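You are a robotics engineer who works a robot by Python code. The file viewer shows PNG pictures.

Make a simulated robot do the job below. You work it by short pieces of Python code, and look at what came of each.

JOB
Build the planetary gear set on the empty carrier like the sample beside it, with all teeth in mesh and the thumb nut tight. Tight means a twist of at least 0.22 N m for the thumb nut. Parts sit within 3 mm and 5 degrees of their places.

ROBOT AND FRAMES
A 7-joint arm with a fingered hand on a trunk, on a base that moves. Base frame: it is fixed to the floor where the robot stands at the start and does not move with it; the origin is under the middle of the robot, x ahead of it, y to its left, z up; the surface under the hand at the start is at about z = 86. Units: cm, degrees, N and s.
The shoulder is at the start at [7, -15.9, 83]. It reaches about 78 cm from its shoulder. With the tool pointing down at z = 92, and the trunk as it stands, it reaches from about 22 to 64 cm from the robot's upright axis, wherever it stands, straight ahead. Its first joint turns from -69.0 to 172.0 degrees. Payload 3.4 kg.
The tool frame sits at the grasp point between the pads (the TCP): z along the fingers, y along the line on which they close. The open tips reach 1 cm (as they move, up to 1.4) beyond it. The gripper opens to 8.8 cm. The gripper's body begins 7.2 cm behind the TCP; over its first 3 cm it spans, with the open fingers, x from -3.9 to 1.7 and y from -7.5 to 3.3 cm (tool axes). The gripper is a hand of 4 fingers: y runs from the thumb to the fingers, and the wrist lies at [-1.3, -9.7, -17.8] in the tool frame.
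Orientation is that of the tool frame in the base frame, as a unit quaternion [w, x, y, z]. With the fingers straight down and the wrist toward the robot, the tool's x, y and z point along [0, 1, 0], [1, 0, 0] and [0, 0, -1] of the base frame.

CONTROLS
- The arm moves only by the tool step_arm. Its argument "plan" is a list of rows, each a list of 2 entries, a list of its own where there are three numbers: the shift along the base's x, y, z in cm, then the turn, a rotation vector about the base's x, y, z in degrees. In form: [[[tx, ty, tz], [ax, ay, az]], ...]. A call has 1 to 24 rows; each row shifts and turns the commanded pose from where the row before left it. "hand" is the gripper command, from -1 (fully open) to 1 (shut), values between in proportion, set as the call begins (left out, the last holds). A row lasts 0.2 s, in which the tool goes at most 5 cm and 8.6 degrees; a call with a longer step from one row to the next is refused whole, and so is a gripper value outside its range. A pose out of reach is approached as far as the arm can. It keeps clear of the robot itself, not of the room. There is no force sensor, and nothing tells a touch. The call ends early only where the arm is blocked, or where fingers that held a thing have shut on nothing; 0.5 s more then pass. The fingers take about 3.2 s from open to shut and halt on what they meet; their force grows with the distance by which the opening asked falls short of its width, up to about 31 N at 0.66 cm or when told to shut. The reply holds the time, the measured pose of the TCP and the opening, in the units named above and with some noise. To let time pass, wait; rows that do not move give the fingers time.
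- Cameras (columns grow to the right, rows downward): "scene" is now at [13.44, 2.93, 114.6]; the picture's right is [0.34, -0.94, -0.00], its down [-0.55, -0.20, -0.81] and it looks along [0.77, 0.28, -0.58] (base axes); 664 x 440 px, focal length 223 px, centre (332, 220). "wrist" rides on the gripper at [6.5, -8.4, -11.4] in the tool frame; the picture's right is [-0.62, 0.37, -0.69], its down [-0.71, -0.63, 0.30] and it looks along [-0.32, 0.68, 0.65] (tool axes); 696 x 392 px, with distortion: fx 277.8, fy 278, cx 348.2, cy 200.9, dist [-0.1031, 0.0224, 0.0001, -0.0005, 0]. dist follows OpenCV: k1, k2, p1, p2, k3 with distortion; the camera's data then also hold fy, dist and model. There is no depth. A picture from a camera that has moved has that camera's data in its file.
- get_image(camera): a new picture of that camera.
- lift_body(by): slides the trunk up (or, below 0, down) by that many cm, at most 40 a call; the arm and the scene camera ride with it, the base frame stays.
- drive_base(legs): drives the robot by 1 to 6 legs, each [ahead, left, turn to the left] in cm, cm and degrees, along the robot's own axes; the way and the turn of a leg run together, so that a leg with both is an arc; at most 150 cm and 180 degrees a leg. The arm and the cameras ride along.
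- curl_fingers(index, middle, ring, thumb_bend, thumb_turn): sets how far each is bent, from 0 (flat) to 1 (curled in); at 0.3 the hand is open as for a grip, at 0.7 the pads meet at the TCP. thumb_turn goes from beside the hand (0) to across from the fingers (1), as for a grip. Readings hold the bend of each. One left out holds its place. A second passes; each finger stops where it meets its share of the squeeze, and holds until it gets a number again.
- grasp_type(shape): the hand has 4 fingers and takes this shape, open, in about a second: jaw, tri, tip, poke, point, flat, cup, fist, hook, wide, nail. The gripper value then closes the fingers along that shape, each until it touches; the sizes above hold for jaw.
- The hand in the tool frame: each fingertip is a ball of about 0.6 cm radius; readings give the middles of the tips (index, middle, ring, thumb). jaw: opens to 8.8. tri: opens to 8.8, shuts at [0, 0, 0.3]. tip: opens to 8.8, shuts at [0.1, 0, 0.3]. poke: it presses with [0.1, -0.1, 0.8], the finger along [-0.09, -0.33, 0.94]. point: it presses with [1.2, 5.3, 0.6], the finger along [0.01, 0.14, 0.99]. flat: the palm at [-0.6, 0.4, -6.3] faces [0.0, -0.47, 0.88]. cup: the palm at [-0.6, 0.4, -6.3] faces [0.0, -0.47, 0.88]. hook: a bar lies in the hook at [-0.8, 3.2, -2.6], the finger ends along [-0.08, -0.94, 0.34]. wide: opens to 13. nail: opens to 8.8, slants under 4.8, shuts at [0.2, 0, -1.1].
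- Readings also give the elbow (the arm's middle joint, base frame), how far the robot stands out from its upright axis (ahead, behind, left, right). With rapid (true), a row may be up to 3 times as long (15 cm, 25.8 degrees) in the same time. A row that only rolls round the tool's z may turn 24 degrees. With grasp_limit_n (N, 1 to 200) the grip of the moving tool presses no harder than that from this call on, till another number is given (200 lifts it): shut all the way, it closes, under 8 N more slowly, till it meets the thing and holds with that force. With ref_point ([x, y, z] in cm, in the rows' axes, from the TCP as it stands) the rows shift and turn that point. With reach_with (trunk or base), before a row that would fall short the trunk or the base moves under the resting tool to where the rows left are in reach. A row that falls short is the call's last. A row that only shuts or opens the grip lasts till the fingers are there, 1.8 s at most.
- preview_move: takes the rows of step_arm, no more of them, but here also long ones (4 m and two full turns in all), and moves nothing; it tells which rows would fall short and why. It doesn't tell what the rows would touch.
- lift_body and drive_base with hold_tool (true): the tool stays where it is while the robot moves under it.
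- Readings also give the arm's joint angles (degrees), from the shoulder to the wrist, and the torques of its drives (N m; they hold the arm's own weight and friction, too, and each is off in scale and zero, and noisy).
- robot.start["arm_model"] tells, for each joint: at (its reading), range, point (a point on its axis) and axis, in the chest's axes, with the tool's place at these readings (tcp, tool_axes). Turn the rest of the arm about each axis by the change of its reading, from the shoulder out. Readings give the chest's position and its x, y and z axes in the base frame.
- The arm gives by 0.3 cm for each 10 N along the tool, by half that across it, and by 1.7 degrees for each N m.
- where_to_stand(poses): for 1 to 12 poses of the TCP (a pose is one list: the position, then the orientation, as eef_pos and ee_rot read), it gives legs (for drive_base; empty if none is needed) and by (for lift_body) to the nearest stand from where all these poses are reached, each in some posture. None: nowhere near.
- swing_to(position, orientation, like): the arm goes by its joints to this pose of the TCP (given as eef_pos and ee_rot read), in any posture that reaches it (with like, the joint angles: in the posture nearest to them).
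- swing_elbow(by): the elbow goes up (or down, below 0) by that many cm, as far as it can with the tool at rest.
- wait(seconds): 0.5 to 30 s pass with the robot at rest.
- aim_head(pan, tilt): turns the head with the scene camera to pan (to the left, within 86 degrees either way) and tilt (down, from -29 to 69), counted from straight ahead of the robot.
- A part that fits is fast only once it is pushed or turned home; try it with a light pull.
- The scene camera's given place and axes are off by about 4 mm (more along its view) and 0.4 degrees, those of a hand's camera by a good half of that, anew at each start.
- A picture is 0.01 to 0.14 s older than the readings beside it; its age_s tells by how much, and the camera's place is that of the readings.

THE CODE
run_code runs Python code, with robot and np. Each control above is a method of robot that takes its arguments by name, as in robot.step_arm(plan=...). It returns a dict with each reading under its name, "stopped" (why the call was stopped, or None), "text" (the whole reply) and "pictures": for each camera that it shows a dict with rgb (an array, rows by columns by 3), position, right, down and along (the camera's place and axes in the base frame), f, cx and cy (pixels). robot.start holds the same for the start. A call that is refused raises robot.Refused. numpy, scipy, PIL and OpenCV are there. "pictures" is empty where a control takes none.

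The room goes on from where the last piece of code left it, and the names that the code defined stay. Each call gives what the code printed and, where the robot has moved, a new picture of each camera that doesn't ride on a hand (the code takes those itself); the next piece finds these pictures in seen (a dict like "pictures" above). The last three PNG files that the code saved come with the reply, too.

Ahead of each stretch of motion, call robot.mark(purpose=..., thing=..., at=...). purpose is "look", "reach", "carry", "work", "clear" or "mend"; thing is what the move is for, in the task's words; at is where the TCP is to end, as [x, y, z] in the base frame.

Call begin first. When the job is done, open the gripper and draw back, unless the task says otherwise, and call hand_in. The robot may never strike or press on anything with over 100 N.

Request:
begin()

```text
The code runs in /workdir/runs/start0.
time: 0.0
eef_pos: [58.71, -13.93, 104.15]
ee_rot: [0.0, 0.708, 0.706, 0.0]
width: 8.76
shape: jaw
bend: [0.3, 0.3, 0.3, 0.3, 0.97]
fingertips: [[0.49, 4.92, 0.17], [-0.89, 4.92, 0.31], [-2.31, 5.0, -0.05], [0.07, -4.95, 0.07]]
joint angles: [143.0, -1.9, -5.5, 19.9, 5.8, -86.2, 0.0]
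joint torques: [11.49, 0.45, -0.58, -4.98, -0.01, 0.41, 0.0]
elbow: [26.2, -15.16, 103.27]
trunk travel left (down, up): [-45.2, 38.8]
robot x, y, heading: [-0.08, -0.2, -0.1]
stands out: [65.2, 22.5, 22.2, 23.4]
chest position: [0.02, -0.02, 82.91]
chest axes: [[1.0, 0.0, -0.0007], [0.0, 1.0, 0.0008], [0.0007, -0.0008, 1.0]]
head pan, tilt: [19.9, 35.5]
at 0 s; pictures: scene
```

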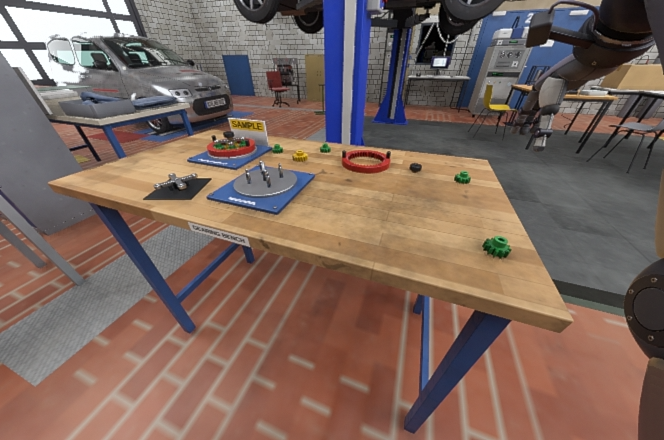

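```python
from PIL import Image
import cv2, json
s=robot.start
print({k:v for k,v in s.items() if k not in('pictures','text')})
p=s['pictures']['scene']
print({k:v for k,v in p.items() if k!='rgb'})
def crop(p,box,name,k=5):
    im=Image.fromarray(p['rgb']).crop(box)
    im=im.resize((im.width*k,im.height*k),Image.BICUBIC); im.save(name)
crop(p,(130,105,350,225),'a.png',6)
crop(p,(320,125,540,275),'b.png',6)
r=robot.get_image(camera='wrist')
w=r['pictures']['wrist']
print({k:v for k,v in w.items() if k!='rgb'})
Image.fromarray(w['rgb']).save('w.png')
```

```text
{'stopped': None, 'time': 0.0, 'eef_pos': [58.71, -13.93, 104.15], 'ee_rot': [0.0, 0.708, 0.706, 0.0], 'width': 8.76, 'shape': 'jaw', 'bend': [0.3, 0.3, 0.3, 0.3, 0.97], 'fingertips': [[0.49, 4.92, 0.17], [-0.89, 4.92, 0.31], [-2.31, 5.0, -0.05], [0.07, -4.95, 0.07]], 'joint angles': [143.0, -1.9, -5.5, 19.9, 5.8, -86.2, 0.0], 'joint torques': [11.49, 0.45, -0.58, -4.98, -0.01, 0.41, 0.0], 'elbow': [26.2, -15.16, 103.27], 'trunk travel left (down, up)': [-45.2, 38.8], 'robot x, y, heading': [-0.08, -0.2, -0.1], 'stands out': [65.2, 22.5, 22.2, 23.4], 'chest position': [0.02, -0.02, 82.91], 'chest axes': [[1.0, 0.0, -0.0007], [0.0, 1.0, 0.0008], [0.0007, -0.0008, 1.0]], 'head pan, tilt': [19.9, 35.5], 'arm_model': {'at': [142.98, -1.95, -5.53, 19.87, 5.81, -86.2, -0.01], 'range': [[-66.0, 170.0], [-23.0, 147.0], [-147.0, 147.0], [2.0, 144.0], [-164.0, 164.0], [-115.0, 115.0], [-172.0, 172.0]], 'point': [[6.94, -9.15, 0.04], [6.94, -15.81, 0.05], [11.98, -15.52, 6.74], [26.03, -15.12, 20.67], [32.3, -14.83, 28.18], [48.92, -14.84, 39.07], [52.23, -14.85, 34.68]], 'axis': [[0.0, -1.0, 0.0008], [0.7989, -0.0005, -0.6015], [0.6012, 0.0346, 0.7984], [0.0566, 0.9947, -0.0857], [0.8364, -0.0004, 0.5482], [-0.0011, -1.0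, 0.001], [0.6024, -0.0015, -0.7982]], 'slides': [False, False, False, False, False, False, False], 'tcp': [58.62, -13.61, 21.3], 'tool_axes': [[0.0009, 1.0, -0.0012], [1.0, -0.0009, 0.0007], [0.0007, -0.0012, -1.0]]}}
{'position': array([ 13.44,   2.93, 114.6 ]), 'right': array([ 0.3396, -0.9406, -0.001 ]), 'down': array([-0.5464, -0.1965, -0.8141]), 'along': array([ 0.7656,  0.277 , -0.5807]), 'f': 223.4, 'cx': 332.0, 'cy': 220.0, 'age_s': 0.019}
{'position': array([ 50.38,  -7.41, 115.51]), 'right': array([ 0.3677, -0.6211,  0.6921]), 'down': array([-0.6311, -0.7132, -0.3048]), 'along': array([ 0.683 , -0.3248, -0.6543]), 'f': 277.8, 'cx': 348.2, 'cy': 200.9, 'fy': 278.0, 'dist': array([-1.031e-01,  2.240e-02,  1.000e-04, -5.000e-04,  0.000e+00]), 'model': 'radial', 'age_s': 0.038}
at 0 s; pictures: a.png, b.png, w.png
```

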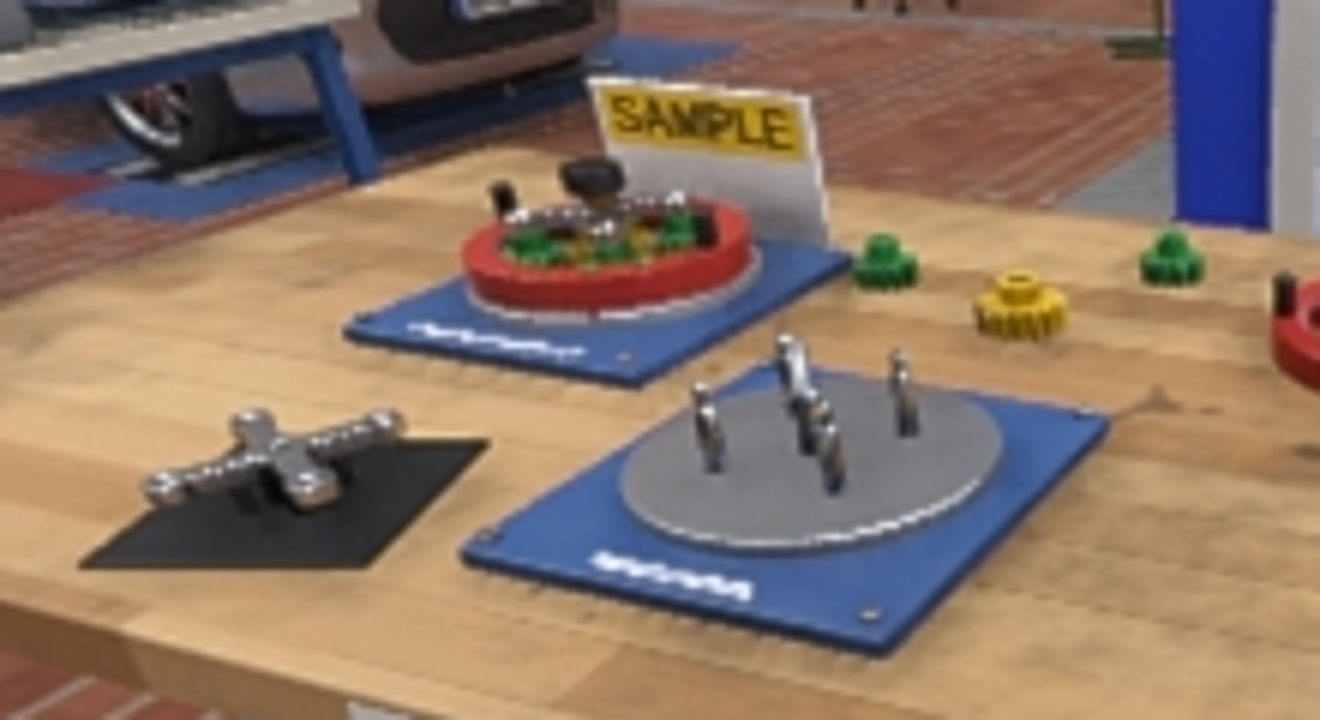

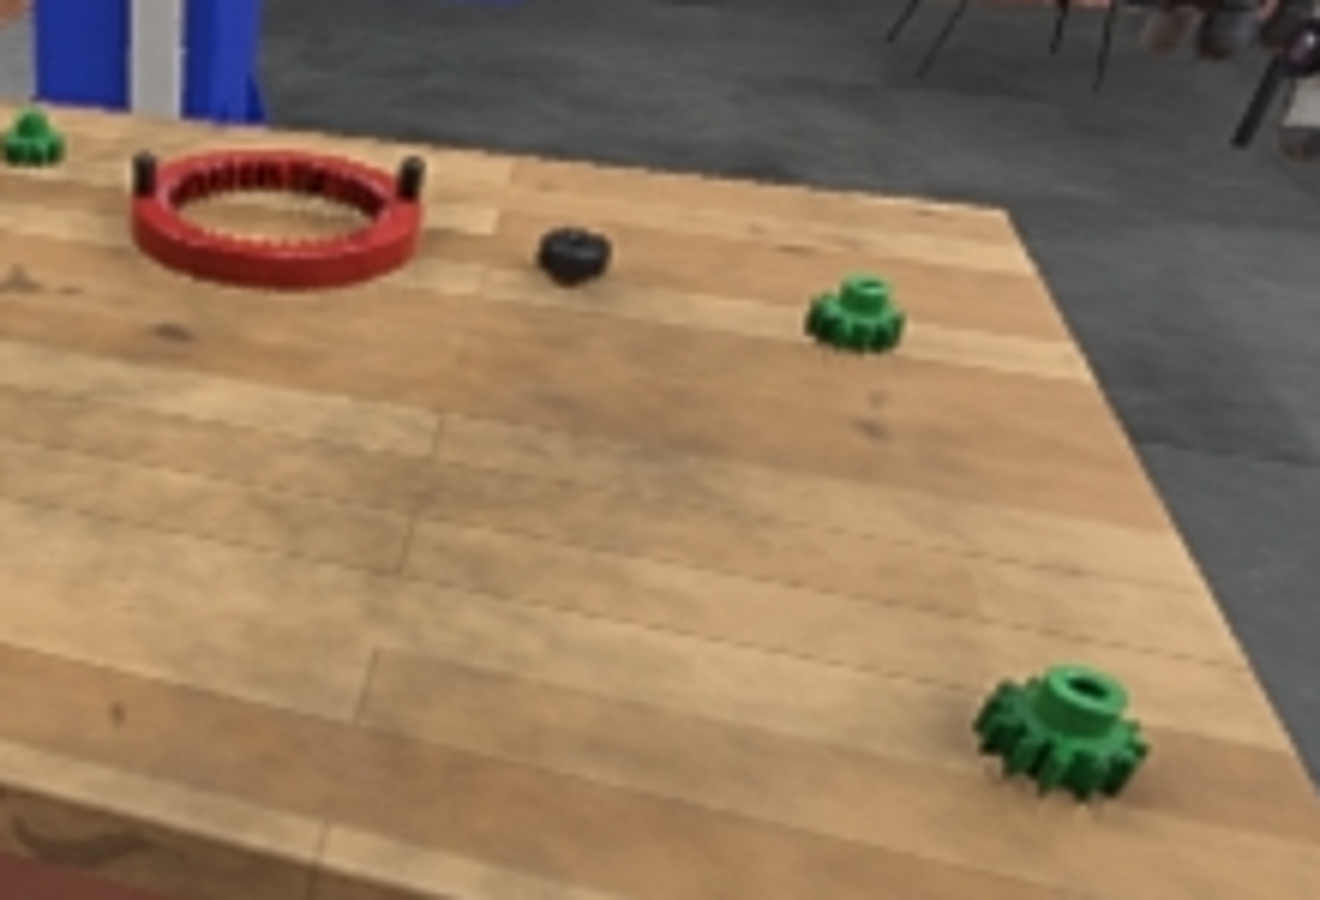

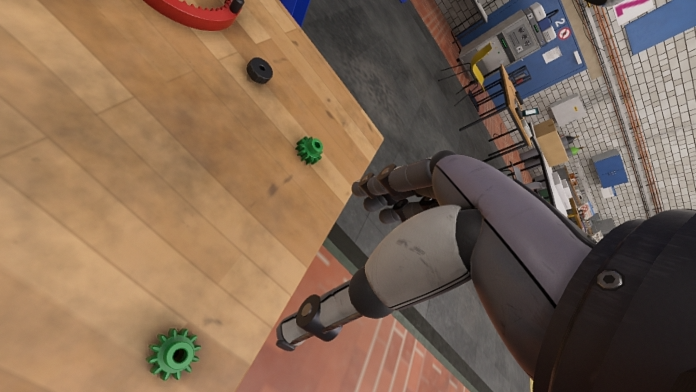

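```python
from scipy.spatial.transform import Rotation as Rot
from PIL import ImageDraw
def camR(p): return np.array([p['right'],p['down'],p['along']],float).T
def KD(p):
    K=np.array([[p['f'],0,p['cx']],[0,p.get('fy',p['f']),p['cy']],[0,0,1.]])
    D=np.array(p.get('dist',np.zeros(5)),float)
    return K,D
def ray(p,uv):
    K,D=KD(p)
    n=cv2.undistortPointsIter(np.array(uv,float).reshape(-1,1,2),K,D,None,None,(3,50,1e-9)).reshape(-1,2)
    d=np.c_[n,np.ones(len(n))]@camR(p).T
    return d/np.linalg.norm(d,axis=1,keepdims=True)
def onz(p,uv,z):
    d=ray(p,uv); o=np.array(p['position'])
    return (o+d*((z-o[2])/d[:,2])[:,None]).squeeze()
def proj(p,P):
    P=np.array(P,float).reshape(-1,3)
    c=(P-np.array(p['position']))@camR(p)
    K,D=KD(p)
    x=c[:,0]/c[:,2];y=c[:,1]/c[:,2];r2=x*x+y*y
    f=1+D[0]*r2+D[1]*r2**2+D[4]*r2**3
    xd=x*f+2*D[2]*x*y+D[3]*(r2+2*x*x); yd=y*f+D[2]*(r2+2*y*y)+2*D[3]*x*y
    uv=np.c_[K[0,0]*xd+K[0,2],K[1,1]*yd+K[1,2]]
    uv[c[:,2]<0.1]=-1000
    return uv
def tri(obs):
    A=np.zeros((3,3));b=np.zeros(3)
    for p,uv in obs:
        d=ray(p,uv)[0];M=np.eye(3)-np.outer(d,d);A+=M;b+=M@np.array(p['position'])
    X=np.linalg.solve(A,b)
    return X,[np.round(proj(p,X)[0]-uv,1) for p,uv in obs]
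def ortho(p,cx,cy,z,half,res=40,grid=None):
    # picture: up=+x, left=+y
    hx,hy=(half,half) if np.isscalar(half) else half
    xs=cx+hx-(np.arange(int(2*hx*res))+.5)/res; ys=cy+hy-(np.arange(int(2*hy*res))+.5)/res
    X,Y=np.meshgrid(xs,ys,indexing='ij')
    uv=proj(p,np.c_[X.ravel(),Y.ravel(),np.full(X.size,z)]).astype(np.float32)
    im=cv2.remap(np.ascontiguousarray(p['rgb']),uv[:,0].reshape(X.shape),uv[:,1].reshape(X.shape),cv2.INTER_CUBIC)
    if grid:
        for x in np.arange(np.ceil((cx-hx)/grid)*grid,cx+hx,grid):
            r=int((cx+hx-x)*res); cv2.line(im,(0,r),(14,r),(255,255,255),1); cv2.putText(im,'%g'%x,(15,r+4),0,0.45,(255,255,255),1)
            for y in np.arange(np.ceil((cy-hy)/grid)*grid,cy+hy,grid):
                c=int((cy+hy-y)*res); cv2.circle(im,(c,r),1,(255,255,255),-1)
        for y in np.arange(np.ceil((cy-hy)/grid)*grid,cy+hy,grid):
            c=int((cy+hy-y)*res); cv2.line(im,(c,0),(c,14),(255,255,255),1); cv2.putText(im,'%g'%y,(c-8,28),0,0.45,(255,255,255),1)
    return im
def save(im,n): Image.fromarray(im).save(n)
p0=p;w0=w
print(tri([(p0,(501,239.3)),(w0,(180,355.5))]))
print(tri([(p0,(464.5,172.3)),(w0,(314,146))]))
print(tri([(p0,(415.8,164.5)),(w0,(262,68))]))
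print(tri([(p0,(487.5,160)),(w0,(383,138))]))
for n,uv in dict(c1=(49,182),c2=(572,320),c3=(487,160),c4=(208,129)).items(): print(n,onz(p0,uv,86))
save(ortho(p0,65,35,86,(40,60),11,5),'a.png')
```

```text
(array([ 51.78367001, -14.69917097,  88.96875537]), [array([-0.8, -0.1]), array([0.9, 1.1])])
(array([ 79.05405968, -11.47023868,  89.94523867]), [array([-0.3, -0.1]), array([0.2, 0.5])])
(array([82.41542643,  0.99425446, 89.11170562]), [array([0.4, 0.4]), array([-0.2, -1.1])])
(array([ 99.62758174, -21.21597397,  87.40967809]), [array([-0.8, -0.1]), array([0.5, 1. ])])
c1 [ 41.22181761 100.34594635  86.        ]
c2 [ 40.21621308 -21.89963925  86.        ]
c3 [103.94972951 -22.52327008  86.        ]
c4 [105.46427149 104.09795254  86.        ]
at 0 s; pictures: a.png
```

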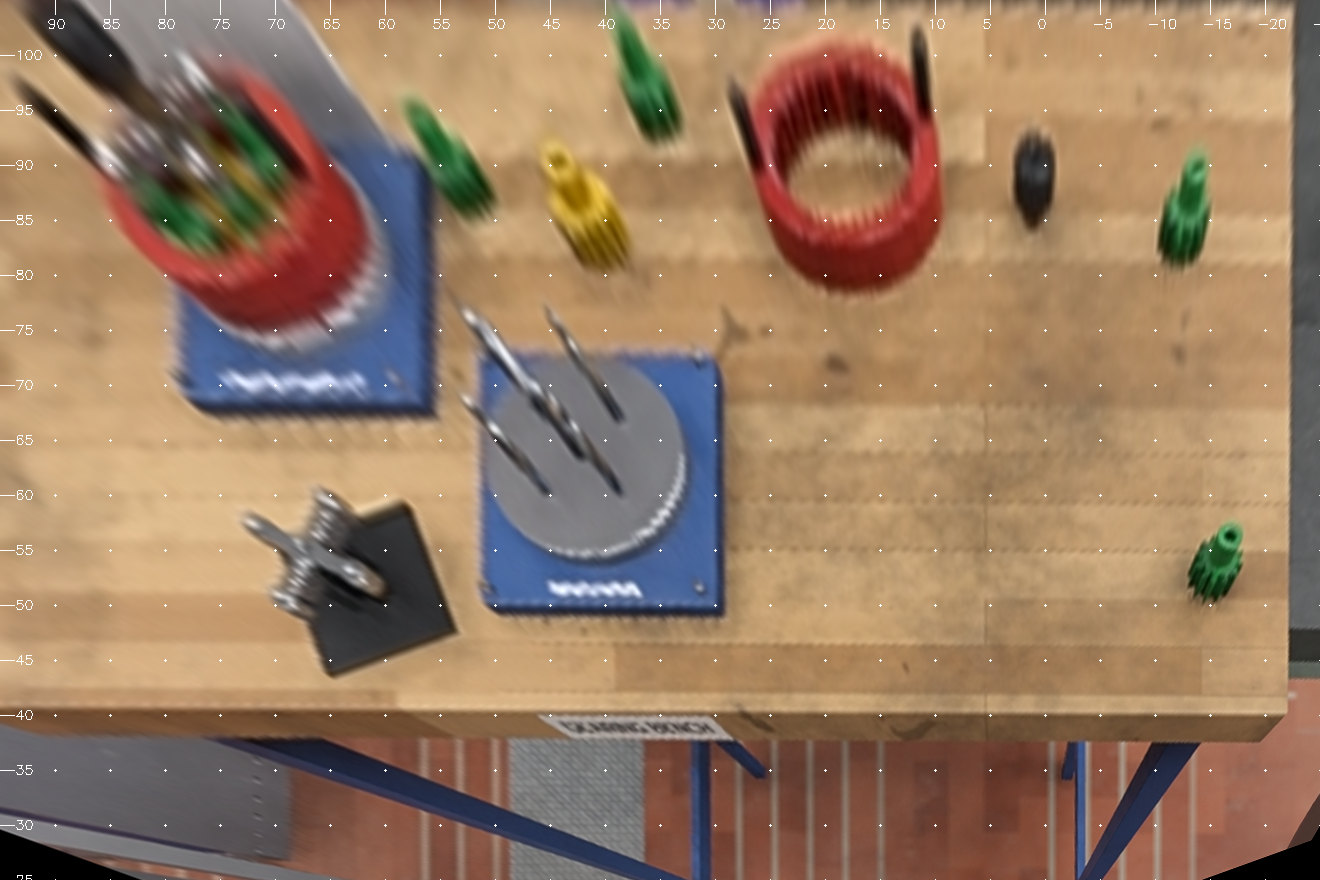

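```python
import time
def snap(cam='wrist',n=4):
    ps=[];rs=[]
    for i in range(n):
        r=robot.get_image(camera=cam); ps.append(r['pictures'][cam]); rs.append(r)
    p=dict(ps[-1])
    p['rgb']=np.mean([q['rgb'].astype(float) for q in ps],0).round().astype(np.uint8)
    for k in('position','right','down','along'): p[k]=np.mean([q[k] for q in ps],0)
    p['rs']=[{k:v for k,v in r.items() if k!='pictures'} for r in rs]
    p['poss']=np.array([q['position'] for q in ps])
    return p
w0=snap('wrist',6)
print(w0['poss']); print(w0['rs'][0]); print(w0['rs'][-1])
crop(w0,(135,315,215,392),'a.png',12)
crop(w0,(130,0,340,180),'b.png',6)
save(ortho(w0,52.5,-15,87.5,5,80,1),'c.png')
```

```text
[[ 50.38  -7.41 115.51]
 [ 50.38  -7.41 115.51]
 [ 50.38  -7.41 115.51]
 [ 50.38  -7.41 115.51]
 [ 50.38  -7.41 115.51]
 [ 50.38  -7.41 115.51]]
{'stopped': None, 'text': 'taken', 'taken': ''}
{'stopped': None, 'text': 'taken', 'taken': ''}
at 0 s; pictures: a.png, b.png, c.png
```

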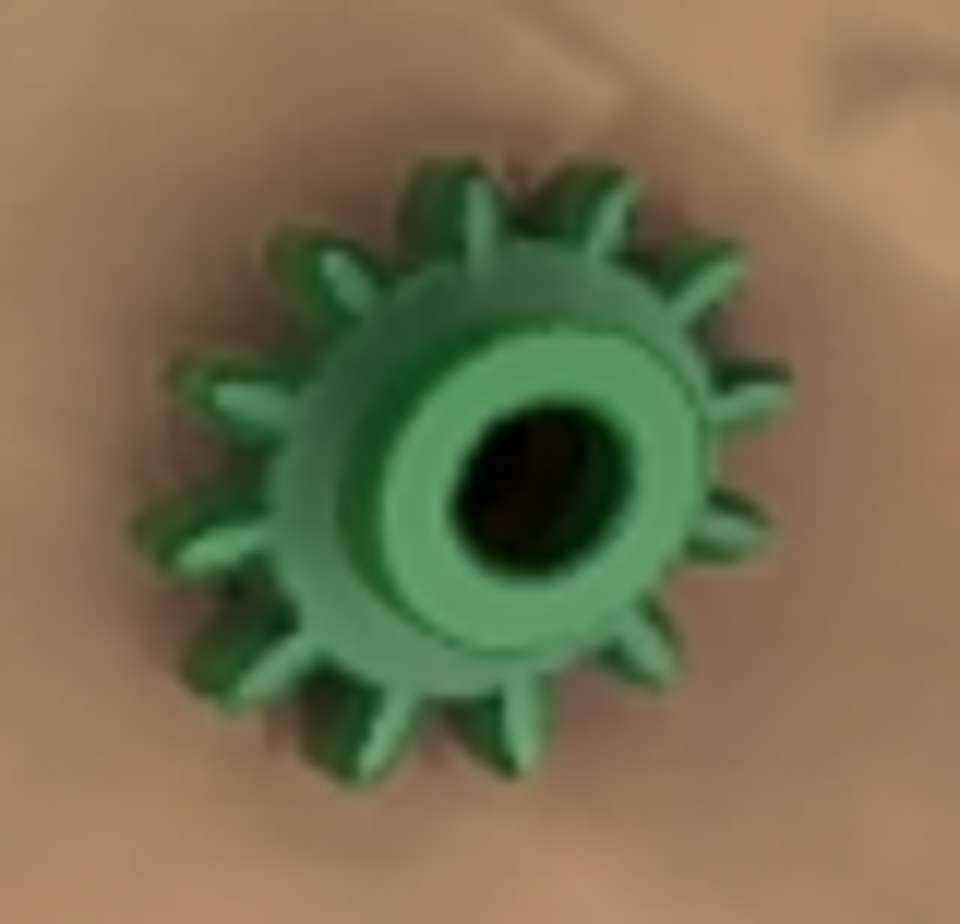

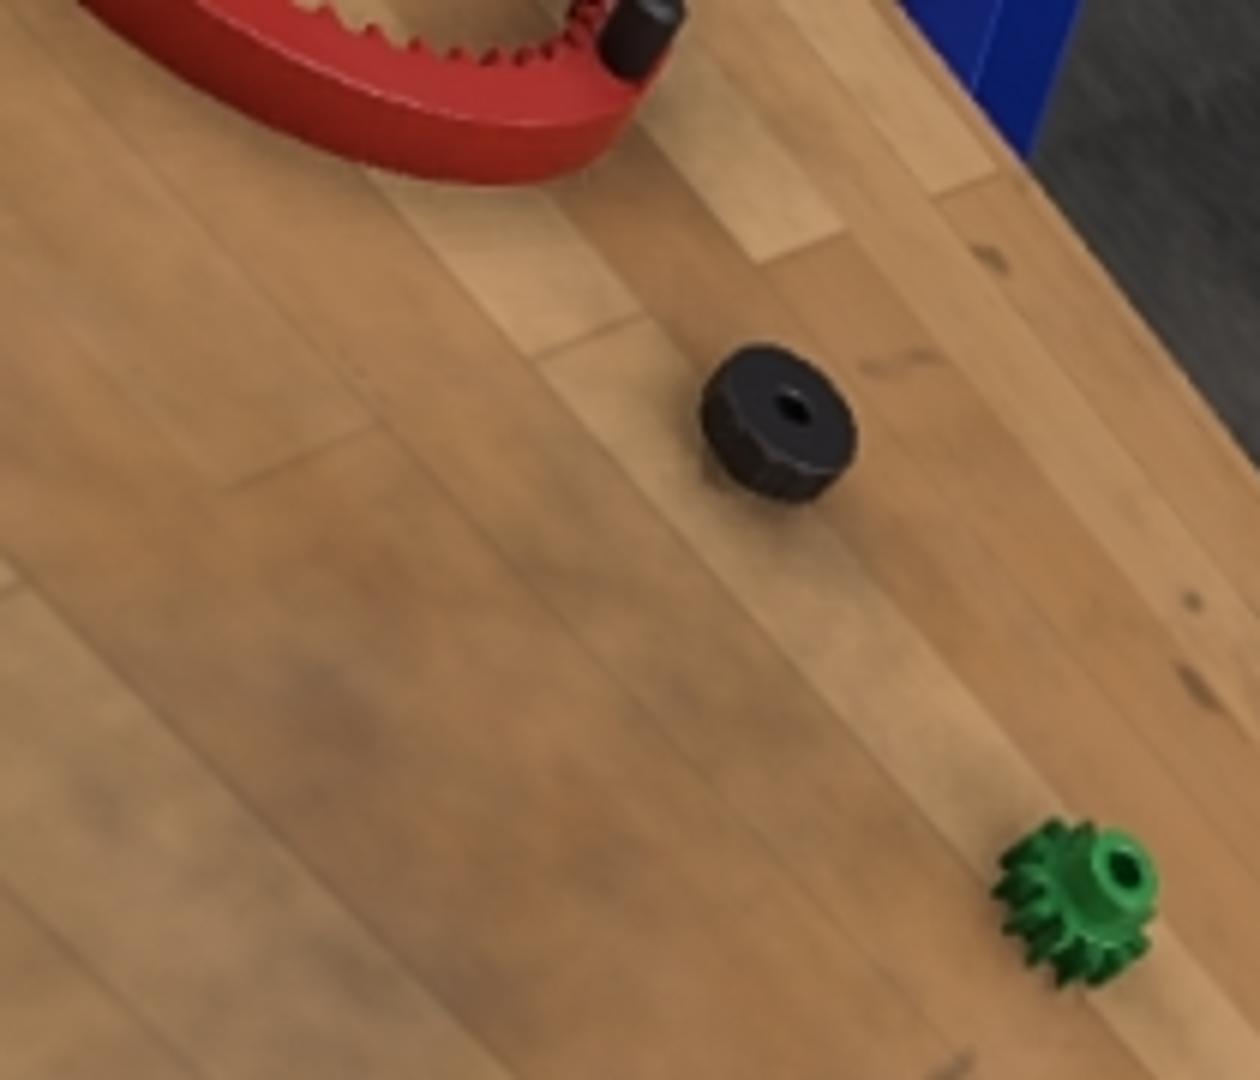

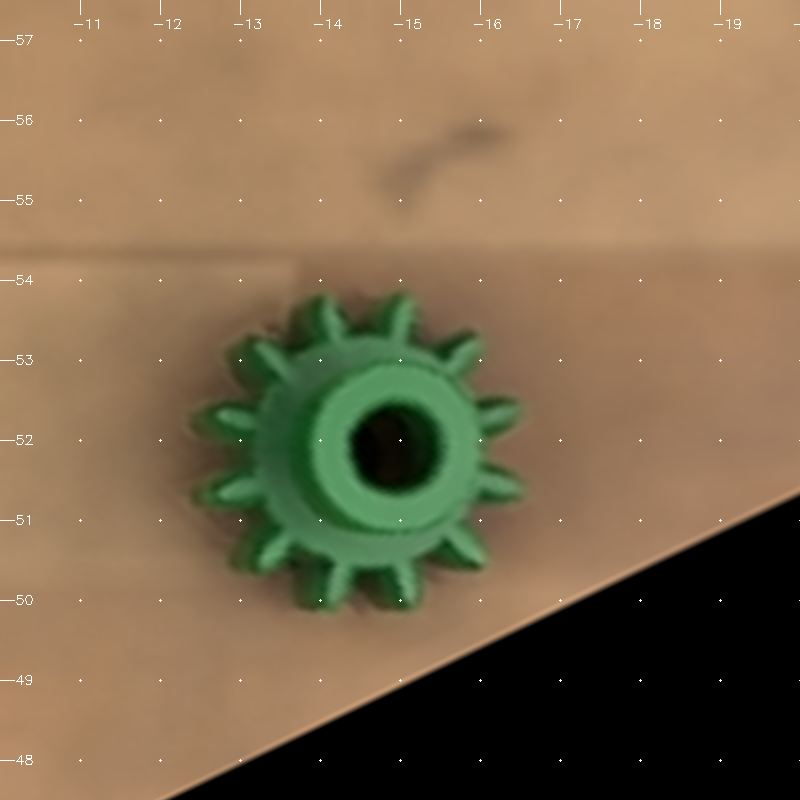

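```python
from scipy.optimize import least_squares
AM=s['arm_model']; Q0=np.array(AM['at']); PT=np.array(AM['point']); AX=np.array(AM['axis']); RG=np.array(AM['range'])
def fk(q,full=False):
    R=np.eye(3);t=np.zeros(3);pts=[];axs=[]
    for i in range(7):
        pts.append(R@PT[i]+t);axs.append(R@AX[i])
        Ri=Rot.from_rotvec(AX[i]/np.linalg.norm(AX[i])*np.radians(q[i]-Q0[i])).as_matrix()
        t=t+R@(PT[i]-Ri@PT[i]); R=R@Ri
    P=R@np.array(AM['tcp'])+t; T=R@np.array(AM['tool_axes']).T
    return (P,T,np.array(pts),np.array(axs)) if full else (P,T)
R0=np.array([[0,1,0],[1,0,0],[0,0,-1.]]).T
def Rz(a): return Rot.from_euler('z',a,degrees=True).as_matrix()
def Ry_(yaw): return Rz(yaw)@R0
def quat(R):
    q=Rot.from_matrix(R).as_quat(); return [float(q[3]),float(q[0]),float(q[1]),float(q[2])]
def qR(q): return Rot.from_quat([q[1],q[2],q[3],q[0]]).as_matrix()
def pose(P,yaw): return [float(x) for x in P]+quat(Ry_(yaw))
for n,uv,z in [('D',(277.5,145),89),('sun',(300,151),89),('C',(325.3,144),89),('B',(464.5,172.3),89),('nut',(415.8,164.5),88.4),('postL',(344,151),90.5),('postR',(388.8,151.7),90.5),('spider',(177,181),89)]:
    print(n,onz(p0,uv,z))
for ps in ([pose([52,-14.6,88],0)],[pose([93,35,88],0)],[pose([93,35,88],0),pose([61,40,90],0)],[pose([93,35,88],0),pose([61,40,90],0),pose([86,51,88],20),pose([86,17,88],0)],
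   [pose([61,40,93],y) for y in(-60,0,60,120)]):
    r=robot.where_to_stand(poses=ps); print(r['text'])
```

```text
D [85.63522662 50.64133656 89.        ]
sun [82.33578219 39.67759682 89.        ]
C [92.78146389 34.29055539 89.        ]
B [ 81.52475508 -12.08061637  89.        ]
nut [84.58825462  1.06174268 88.4       ]
postL [83.15511521 23.94593952 90.5       ]
postR [87.39588971 10.03720499 90.5       ]
spider [50.00064969 59.28314221 89.        ]
legs: []
by: 0.0
legs: [[30.0, 30.0, 0.0], [0.0, 0.0, 15.0]]
by: 30.0
legs: [[30.0, 22.5, 0.0], [0.0, 0.0, 30.0]]
by: 30.0
legs: [[30.0, 22.5, 0.0], [0.0, 0.0, 30.0]]
by: 30.0
legs: [[22.5, 30.0, 0.0]]
by: 10.0
at 0 s; pictures: scene
```

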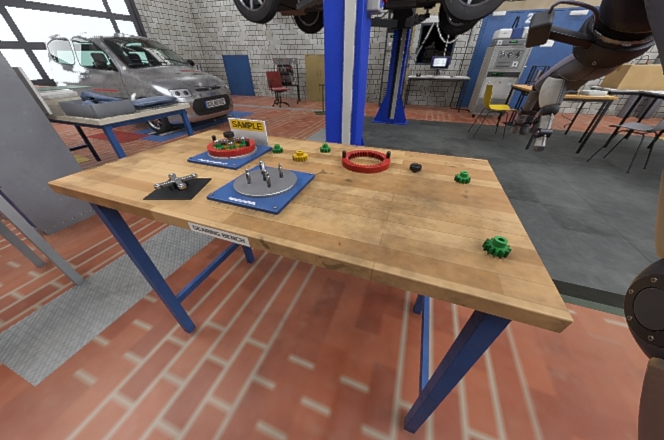

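```python
p0=snap('scene',6)
LOG=[]
def rd(r,show=True):
    global last
    last={k:v for k,v in r.items() if k!='pictures'}; LOG.append(last)
    if show:
        R=qR(r['ee_rot']); e=Rot.from_matrix(R@R0.T).as_euler('zyx',degrees=True)
        print('t',r['time'],'pos',r['eef_pos'],'yaw,ty,tx',e.round(2),'w',r['width'],'stop',r['stopped'],'elbow',r['elbow'])
        print('   q',r['joint angles'],'tau',r['joint torques']); print('   tips',r['fingertips'],r['bend'])
    return r
robot.mark(purpose='reach',thing='first planet gear',at=[51.8,-14.5,88.8])
r=rd(robot.lift_body(by=35,hold_tool=True)); print(r['text'])
r=rd(robot.grasp_type(shape='tri')); print(r['text'])
p1=snap('scene',6); w1=snap('wrist',4); save(w1['rgb'],'w.png')
print(robot.preview_move(plan=[[[-7,-0.5,-10],[0,0,0]],[[0,0,-5.5],[0,0,0]]]))
```

```text
t 5.7 pos [58.69, -13.94, 104.12] yaw,ty,tx [-0.16  0.08  0.08] w 8.78 stop None elbow [24.84, -14.35, 138.92]
   q [145.5, -3.1, -1.0, 96.9, 9.2, -11.7, -6.4] tau [11.8, 0.71, -0.76, -4.71, -0.02, 0.33, -0.04]
   tips [[0.49, 4.92, 0.17], [-0.89, 4.92, 0.31], [-2.31, 5.0, -0.05], [0.07, -4.95, 0.07]] [0.3, 0.3, 0.3, 0.3, 0.97]
time: 5.7
eef_pos: [58.69, -13.94, 104.12]
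ee_rot: [-0.001, 0.708, 0.706, 0.0]
width: 8.78
shape: jaw
bend: [0.3, 0.3, 0.3, 0.3, 0.97]
fingertips: [[0.49, 4.92, 0.17], [-0.89, 4.92, 0.31], [-2.31, 5.0, -0.05], [0.07, -4.95, 0.07]]
joint angles: [145.5, -3.1, -1.0, 96.9, 9.2, -11.7, -6.4]
joint torques: [11.8, 0.71, -0.76, -4.71, -0.02, 0.33, -0.04]
elbow: [24.84, -14.35, 138.92]
trunk travel left (down, up): [-80.2, 3.8]
robot x, y, heading: [-0.08, -0.2, -0.1]
stands out: [65.2, 22.5, 22.2, 23.4]
chest position: [0.02, -0.05, 117.78]
chest axes: [[1.0, 0.0, -0.0007], [0.0, 1.0, 0.0008], [0.0007, -0.0008, 1.0]]
head pan, tilt: [19.9, 35.5]
t 6.6 pos [58.68, -13.94, 104.17] yaw,ty,tx [-0.16  0.08  0.08] w 8.65 stop None elbow [24.84, -14.35, 138.92]
   q [145.5, -3.1, -1.0, 96.9, 9.2, -11.8, -6.4] tau [11.56, 0.8, -0.79, -5.11, -0.01, 0.38, 0.01]
   tips [[0.76, 4.97, 0.18], [-0.69, 5.07, 0.28], [-2.09, -0.48, -4.17], [0.07, -4.95, 0.07]] [0.31, 0.3, 0.92, 0.3, 0.97]
time: 6.6
eef_pos: [58.68, -13.94, 104.17]
ee_rot: [-0.001, 0.708, 0.706, 0.0]
width: 8.65
shape: tri
bend: [0.31, 0.3, 0.92, 0.3, 0.97]
fingertips: [[0.76, 4.97, 0.18], [-0.69, 5.07, 0.28], [-2.09, -0.48, -4.17], [0.07, -4.95, 0.07]]
joint angles: [145.5, -3.1, -1.0, 96.9, 9.2, -11.8, -6.4]
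joint torques: [11.56, 0.8, -0.79, -5.11, -0.01, 0.38, 0.01]
elbow: [24.84, -14.35, 138.92]
trunk travel left (down, up): [-80.2, 3.8]
robot x, y, heading: [-0.08, -0.2, -0.1]
stands out: [65.2, 22.5, 22.2, 23.4]
chest position: [0.02, -0.05, 117.78]
chest axes: [[1.0, 0.0, -0.0007], [0.0, 1.0, 0.0008], [0.0007, -0.0008, 1.0]]
head pan, tilt: [19.9, 35.5]
{'stopped': None, 'text': 'every row is in reach\nfingertips at the last pose, as now bent (base frame): [[56.6, -13.5, 88.5], [56.7, -14.9, 88.4], [51.1, -16.3, 92.9], [46.7, -14.2, 88.6]]', 'every row is in reach': '', 'fingertips at the last pose, as now bent (base frame)': [[56.6, -13.5, 88.5], [56.7, -14.9, 88.4], [51.1, -16.3, 92.9], [46.7, -14.2, 88.6]], 'pictures': {}}
at 7 s; pictures: scene, w.png
```

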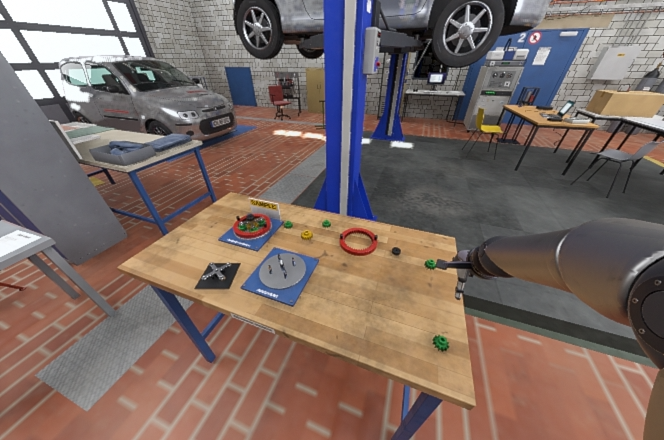

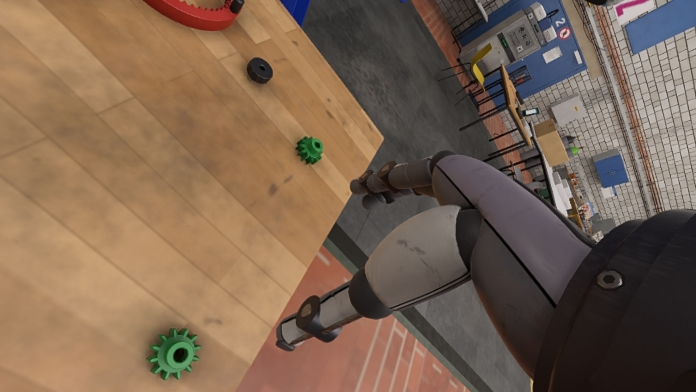

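```python
CMD={'P':np.array([58.70,-13.93,104.15]),'R':qR([0,0.708,0.706,0])}
def hv(wd): return float(np.clip(1-2*wd/8.8,-1,1))
def rows_to(P0,Ra,P1,Rb,v=3.0,wv=7.0,ease=True,nmin=1):
    d=np.array(P1,float)-P0; rv=np.degrees(Rot.from_matrix(Rb@Ra.T).as_rotvec())
    n=max(nmin,int(np.ceil(max(np.linalg.norm(d)/v,np.linalg.norm(rv)/wv)-1e-9)))
    w=np.ones(n)
    if ease and n>=2:
        w=np.r_[0.5,np.ones(n-1),0.5]
    w=w/w.sum()
    return [[(d*k).tolist(),(rv*k).tolist()] for k in w]
def run(rows,show=True,**kw):
    r=None
    for i in range(0,len(rows),24):
        ch=rows[i:i+24]
        r=robot.step_arm(plan=ch,**kw)
        for d,rv in ch:
            CMD['P']=CMD['P']+np.array(d); CMD['R']=Rot.from_rotvec(np.radians(rv)).as_matrix()@CMD['R']
        if r['stopped']: print('STOPPED',r['text']); break
    rd(r,show)
    if show: print('   err',(np.array(r['eef_pos'])-CMD['P']).round(2),np.degrees(Rot.from_matrix(qR(r['ee_rot'])@CMD['R'].T).as_rotvec()).round(2))
    return r
def toR(y): return CMD['R'] if y is None else (Ry_(y) if np.isscalar(y) else y)
def go(P,yaw=None,v=3.0,wv=7.0,nmin=1,ease=True,**kw):
    return run(rows_to(CMD['P'],CMD['R'],P,toR(yaw),v,wv,ease,nmin),**kw)
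Z0=[[0,0,0],[0,0,0]]
W=[w0,w1]
def look(n=4):
    w=snap('wrist',n); w['rd']=last; w['cmd']=(CMD['P'].copy(),CMD['R'].copy()); W.append(w); print('W',len(W)-1,w['position'].round(2)); return w
w0['rd']=s; w1['rd']=last
r=go([51.8,-14.5,93.0],0,hand=hv(4.2))
print(r['text'],r['pictures'].keys())
w=look(); crop(w,(0,0,696,392),'w.png',2)
save(ortho(p1,68,38,87,(30,55),12,5),'a.png')
```

```text
t 9.1 pos [51.8, -14.14, 93.07] yaw,ty,tx [-0.16  0.08  0.08] w 4.1 stop None elbow [27.98, -16.39, 136.7]
   q [138.0, 1.0, 1.6, 114.5, 7.3, 13.6, -7.8] tau [11.09, -0.38, -0.52, -3.55, 0.0, 0.27, 0.04]
   tips [[0.72, 2.77, 0.29], [-0.74, 2.64, 0.23], [-2.11, -0.6, -4.58], [-0.04, -2.74, 0.15]] [0.51, 0.51, 0.95, 0.52, 1.0]
   err [0.   0.36 0.07] [ 0.08  0.08 -0.16]
time: 9.1
eef_pos: [51.8, -14.14, 93.07]
ee_rot: [-0.001, 0.708, 0.706, 0.0]
width: 4.1
shape: tri
bend: [0.51, 0.51, 0.95, 0.52, 1.0]
fingertips: [[0.72, 2.77, 0.29], [-0.74, 2.64, 0.23], [-2.11, -0.6, -4.58], [-0.04, -2.74, 0.15]]
joint angles: [138.0, 1.0, 1.6, 114.5, 7.3, 13.6, -7.8]
joint torques: [11.09, -0.38, -0.52, -3.55, 0.0, 0.27, 0.04]
elbow: [27.98, -16.39, 136.7]
joints allow a turn about the tool's z of: [20.0, -200.0]
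trunk travel left (down, up): [-80.2, 3.8]
robot x, y, heading: [-0.08, -0.2, -0.1]
stands out: [57.4, 22.5, 22.2, 23.4]
chest position: [0.01, -0.06, 117.78]
chest axes: [[1.0, 0.0, -0.0007], [0.0, 1.0, 0.0008], [0.0007, -0.0008, 1.0]]
head pan, tilt: [19.9, 35.5] dict_keys([])
W 2 [ 43.44  -7.67 104.26]
at 9 s; pictures: scene, w.png, a.png
```

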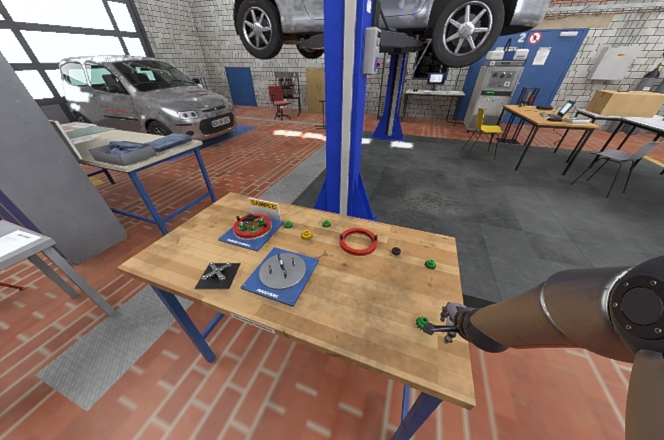

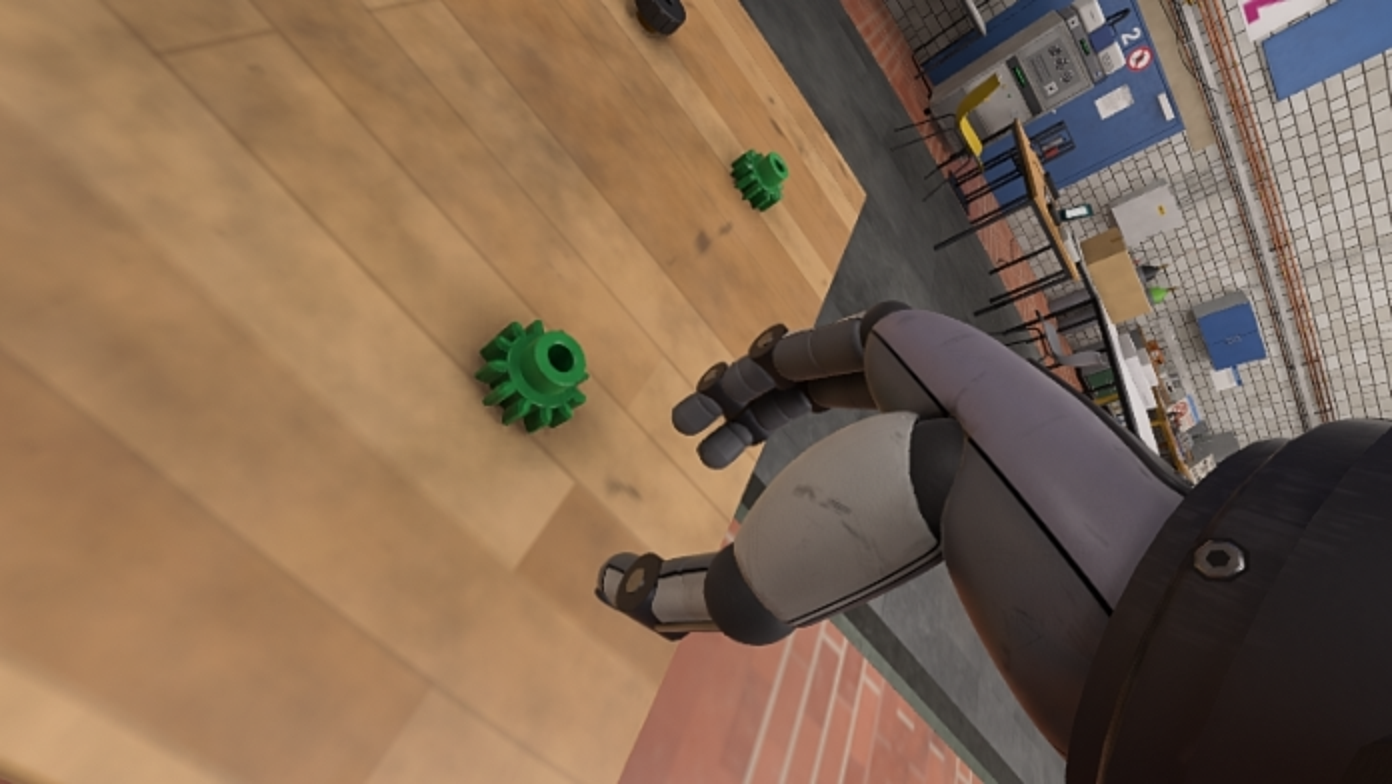

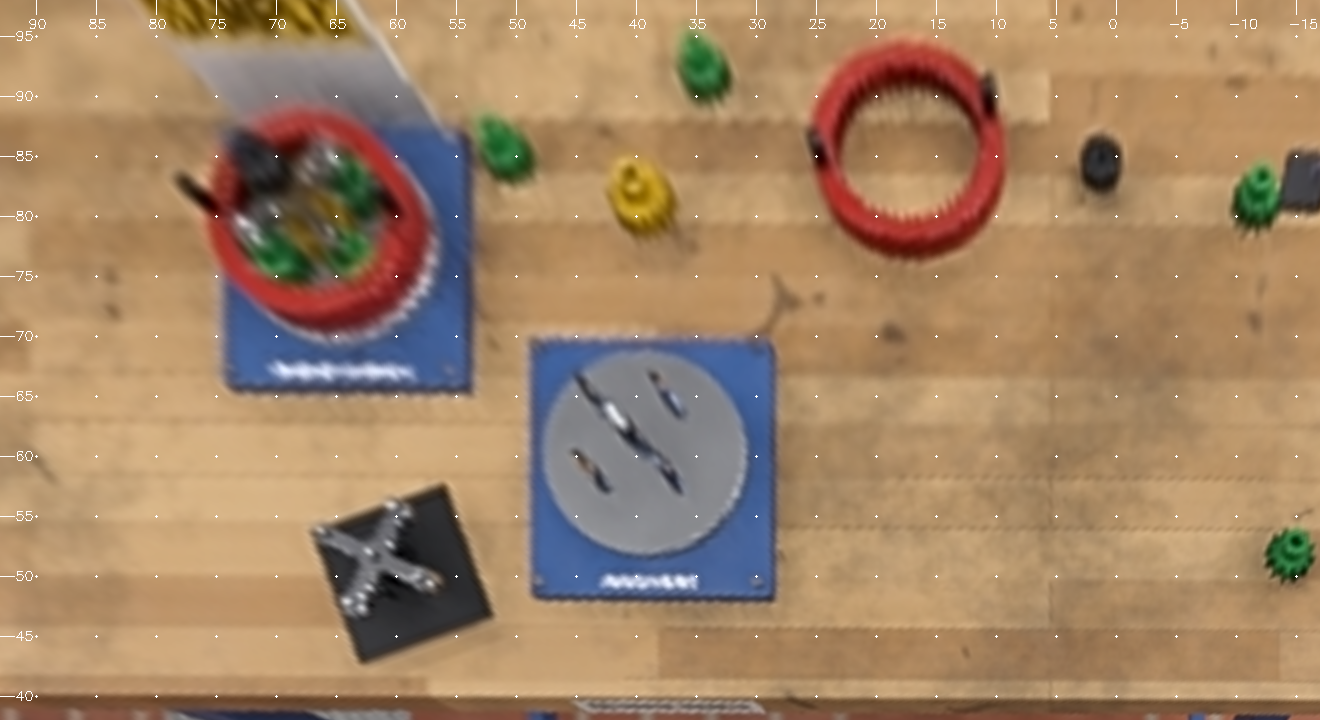

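```python
from scipy.ndimage import map_coordinates, gaussian_filter, gaussian_filter1d
def samp(img,uv):
    uv=np.asarray(uv)
    if img.ndim==2: return map_coordinates(img,[uv[...,1],uv[...,0]],order=1,mode='nearest')
    return np.stack([map_coordinates(img[...,c],[uv[...,1],uv[...,0]],order=1,mode='nearest') for c in range(img.shape[2])],-1)
def circ(c,r,a): return np.c_[c[0]+r*np.cos(a),c[1]+r*np.sin(a),np.full(len(a),c[2])]
def edge_pts(p,P,Pn,rng=2.5,sign=0,img=None,thr=3):
    # P: 3D points on the curve; Pn: slightly outward points
    if img is None: img=p['rgb'].astype(float)
    uv=proj(p,P); n=proj(p,Pn)-uv
    t=np.gradient(uv,axis=0); t/=np.linalg.norm(t,axis=1,keepdims=True); nn=np.c_[-t[:,1],t[:,0]]; nn*=np.sign((nn*n).sum(1))[:,None]
    ss=np.arange(-rng-1,rng+1.01,0.1)
    v=samp(img,uv[:,None]+nn[:,None]*ss[None,:,None])
    g=gaussian_filter1d(v,5,axis=1,order=1)*10
    if g.ndim==3: g=np.linalg.norm(g,axis=2) if sign==0 else sign*g.mean(2)
    else: g=np.abs(g) if sign==0 else sign*g
    g=g[:,10:-10]; k=g.argmax(1); ok=(k>0)&(k<g.shape[1]-1)&(g.max(1)>thr)&(uv[:,0]>2)&(uv[:,1]>2)&(uv[:,0]<img.shape[1]-3)&(uv[:,1]<img.shape[0]-3)
    return (uv+nn*ss[10:-10][k][:,None])[ok]
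def fit_circle(p,c,r,a=None,sign=0,rng=3,fixr=False,img=None):
    c=np.array(c,float)
    if a is None: a=np.linspace(0,2*np.pi,72,endpoint=False)
    for it in range(4):
        e=edge_pts(p,circ(c,r,a),circ(c,r+.05,a),rng if it<2 else 1.5,sign,img)
        Q=onz(p,e,c[2])
        f=least_squares(lambda x:np.hypot(Q[:,0]-x[0],Q[:,1]-x[1])-(r if fixr else x[2]),[c[0],c[1],r],loss='cauchy',f_scale=0.02)
        c[:2]=f.x[:2]; r=r if fixr else f.x[2]
    return c,r,np.median(np.abs(f.fun)),len(e)
def view(p,c,half=60,k=8,curves=(),upright=True):
    # virtual pinhole view centred on point c, world-up upright
    o=np.array(p['position']); al=np.array(c,float)-o; al/=np.linalg.norm(al)
    ri=np.cross(al,[0,0,1.]); ri/=np.linalg.norm(ri); dn=np.cross(al,ri)
    hw,hh=(half,half) if np.isscalar(half) else half
    q=dict(position=o,right=ri,down=dn,along=al,f=p['f']*k,cx=hw*k,cy=hh*k)
    U,V=np.meshgrid(np.arange(int(2*hw*k)),np.arange(int(2*hh*k)))
    D=al+((U.ravel()-q['cx'])/q['f'])[:,None]*ri+((V.ravel()-q['cy'])/q['f'])[:,None]*dn
    uv=proj(p,o+D*20).astype(np.float32)
    im=cv2.remap(np.ascontiguousarray(p['rgb']),uv[:,0].reshape(U.shape),uv[:,1].reshape(U.shape),cv2.INTER_CUBIC)
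    for C in curves:
        for u in proj(q,C): cv2.circle(im,(int(round(u[0])),int(round(u[1]))),1,(255,0,255),-1)
    q['rgb']=im
    return q
AA=np.linspace(0,2*np.pi,48,endpoint=False)
X,res=tri([(w0,(179.75,355.25)),(W[2],(279.7,177.5))]); print(X,res)
obs=[]
for w in W[:3]:
    c,r_,e,n=fit_circle(w,X,0.55,sign=1); c2,r2,e2,n2=fit_circle(w,X,1.0,rng=2); print(c,r_,e,n,c2,r2,e2,n2); obs.append((w,proj(w,c)[0]))
X,res=tri(obs);print(X,res)
cur=[circ(X,.55,AA),circ(X,1,AA),circ(X-[0,0,1.5],1,AA),circ(X-[0,0,1.5],2.05,AA),circ(X-[0,0,3],2.05,AA)]
save(np.hstack([view(w,X-[0,0,1.5],36,9,cur)['rgb'] for w in (W[0],W[2])]),'a.png')
save(view(W[2],X-[0,0,1.5],36,14)['rgb'],'b.png')
def tipsW(r): return np.array(r['eef_pos'])+np.array(r['fingertips'])@qR(r['ee_rot']).T
def ball(p,c,r):
    al=c-p['position'];al/=np.linalg.norm(al);u=np.cross(al,[0,0,1.]);u/=np.linalg.norm(u);v=np.cross(al,u)
    return c+r*(np.cos(AA)[:,None]*u+np.sin(AA)[:,None]*v)
save(view(W[2],last['eef_pos'],80,6,[ball(W[2],t,.6) for t in tipsW(last)])['rgb'],'c.png')
```

```text
[ 51.10109318 -10.77054296  95.63326513] [array([-32.7, -13.2]), array([40.5, 23.1])]
[ 52.01468333 -10.36024933  95.63326513] 1.2660553832972337 0.021640142410348173 24 [ 51.16035496 -10.91834228  95.63326513] 0.9229573442279801 0.025820781852535224 41
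[ 51.34748986 -10.7722375   95.63326513] 0.5095492421596559 0.01572799120428836 13 [ 50.99331907 -10.67225846  95.63326513] 1.012645693110287 0.0327121550327234 34
[ 61.53143704 -10.61422968  95.63326513] 11.00695144009497 0.0236956373510413 9 [ 51.14165812 -10.60016143  95.63326513] 1.026195201144643 0.02361191128557616 19
[ 51.37787282  -9.50978156 100.54907071] [array([-6.4,  3.1]), array([ -3.5, -11.4]), array([12.2, 13.3])]
at 9 s; pictures: a.png, b.png, c.png
```

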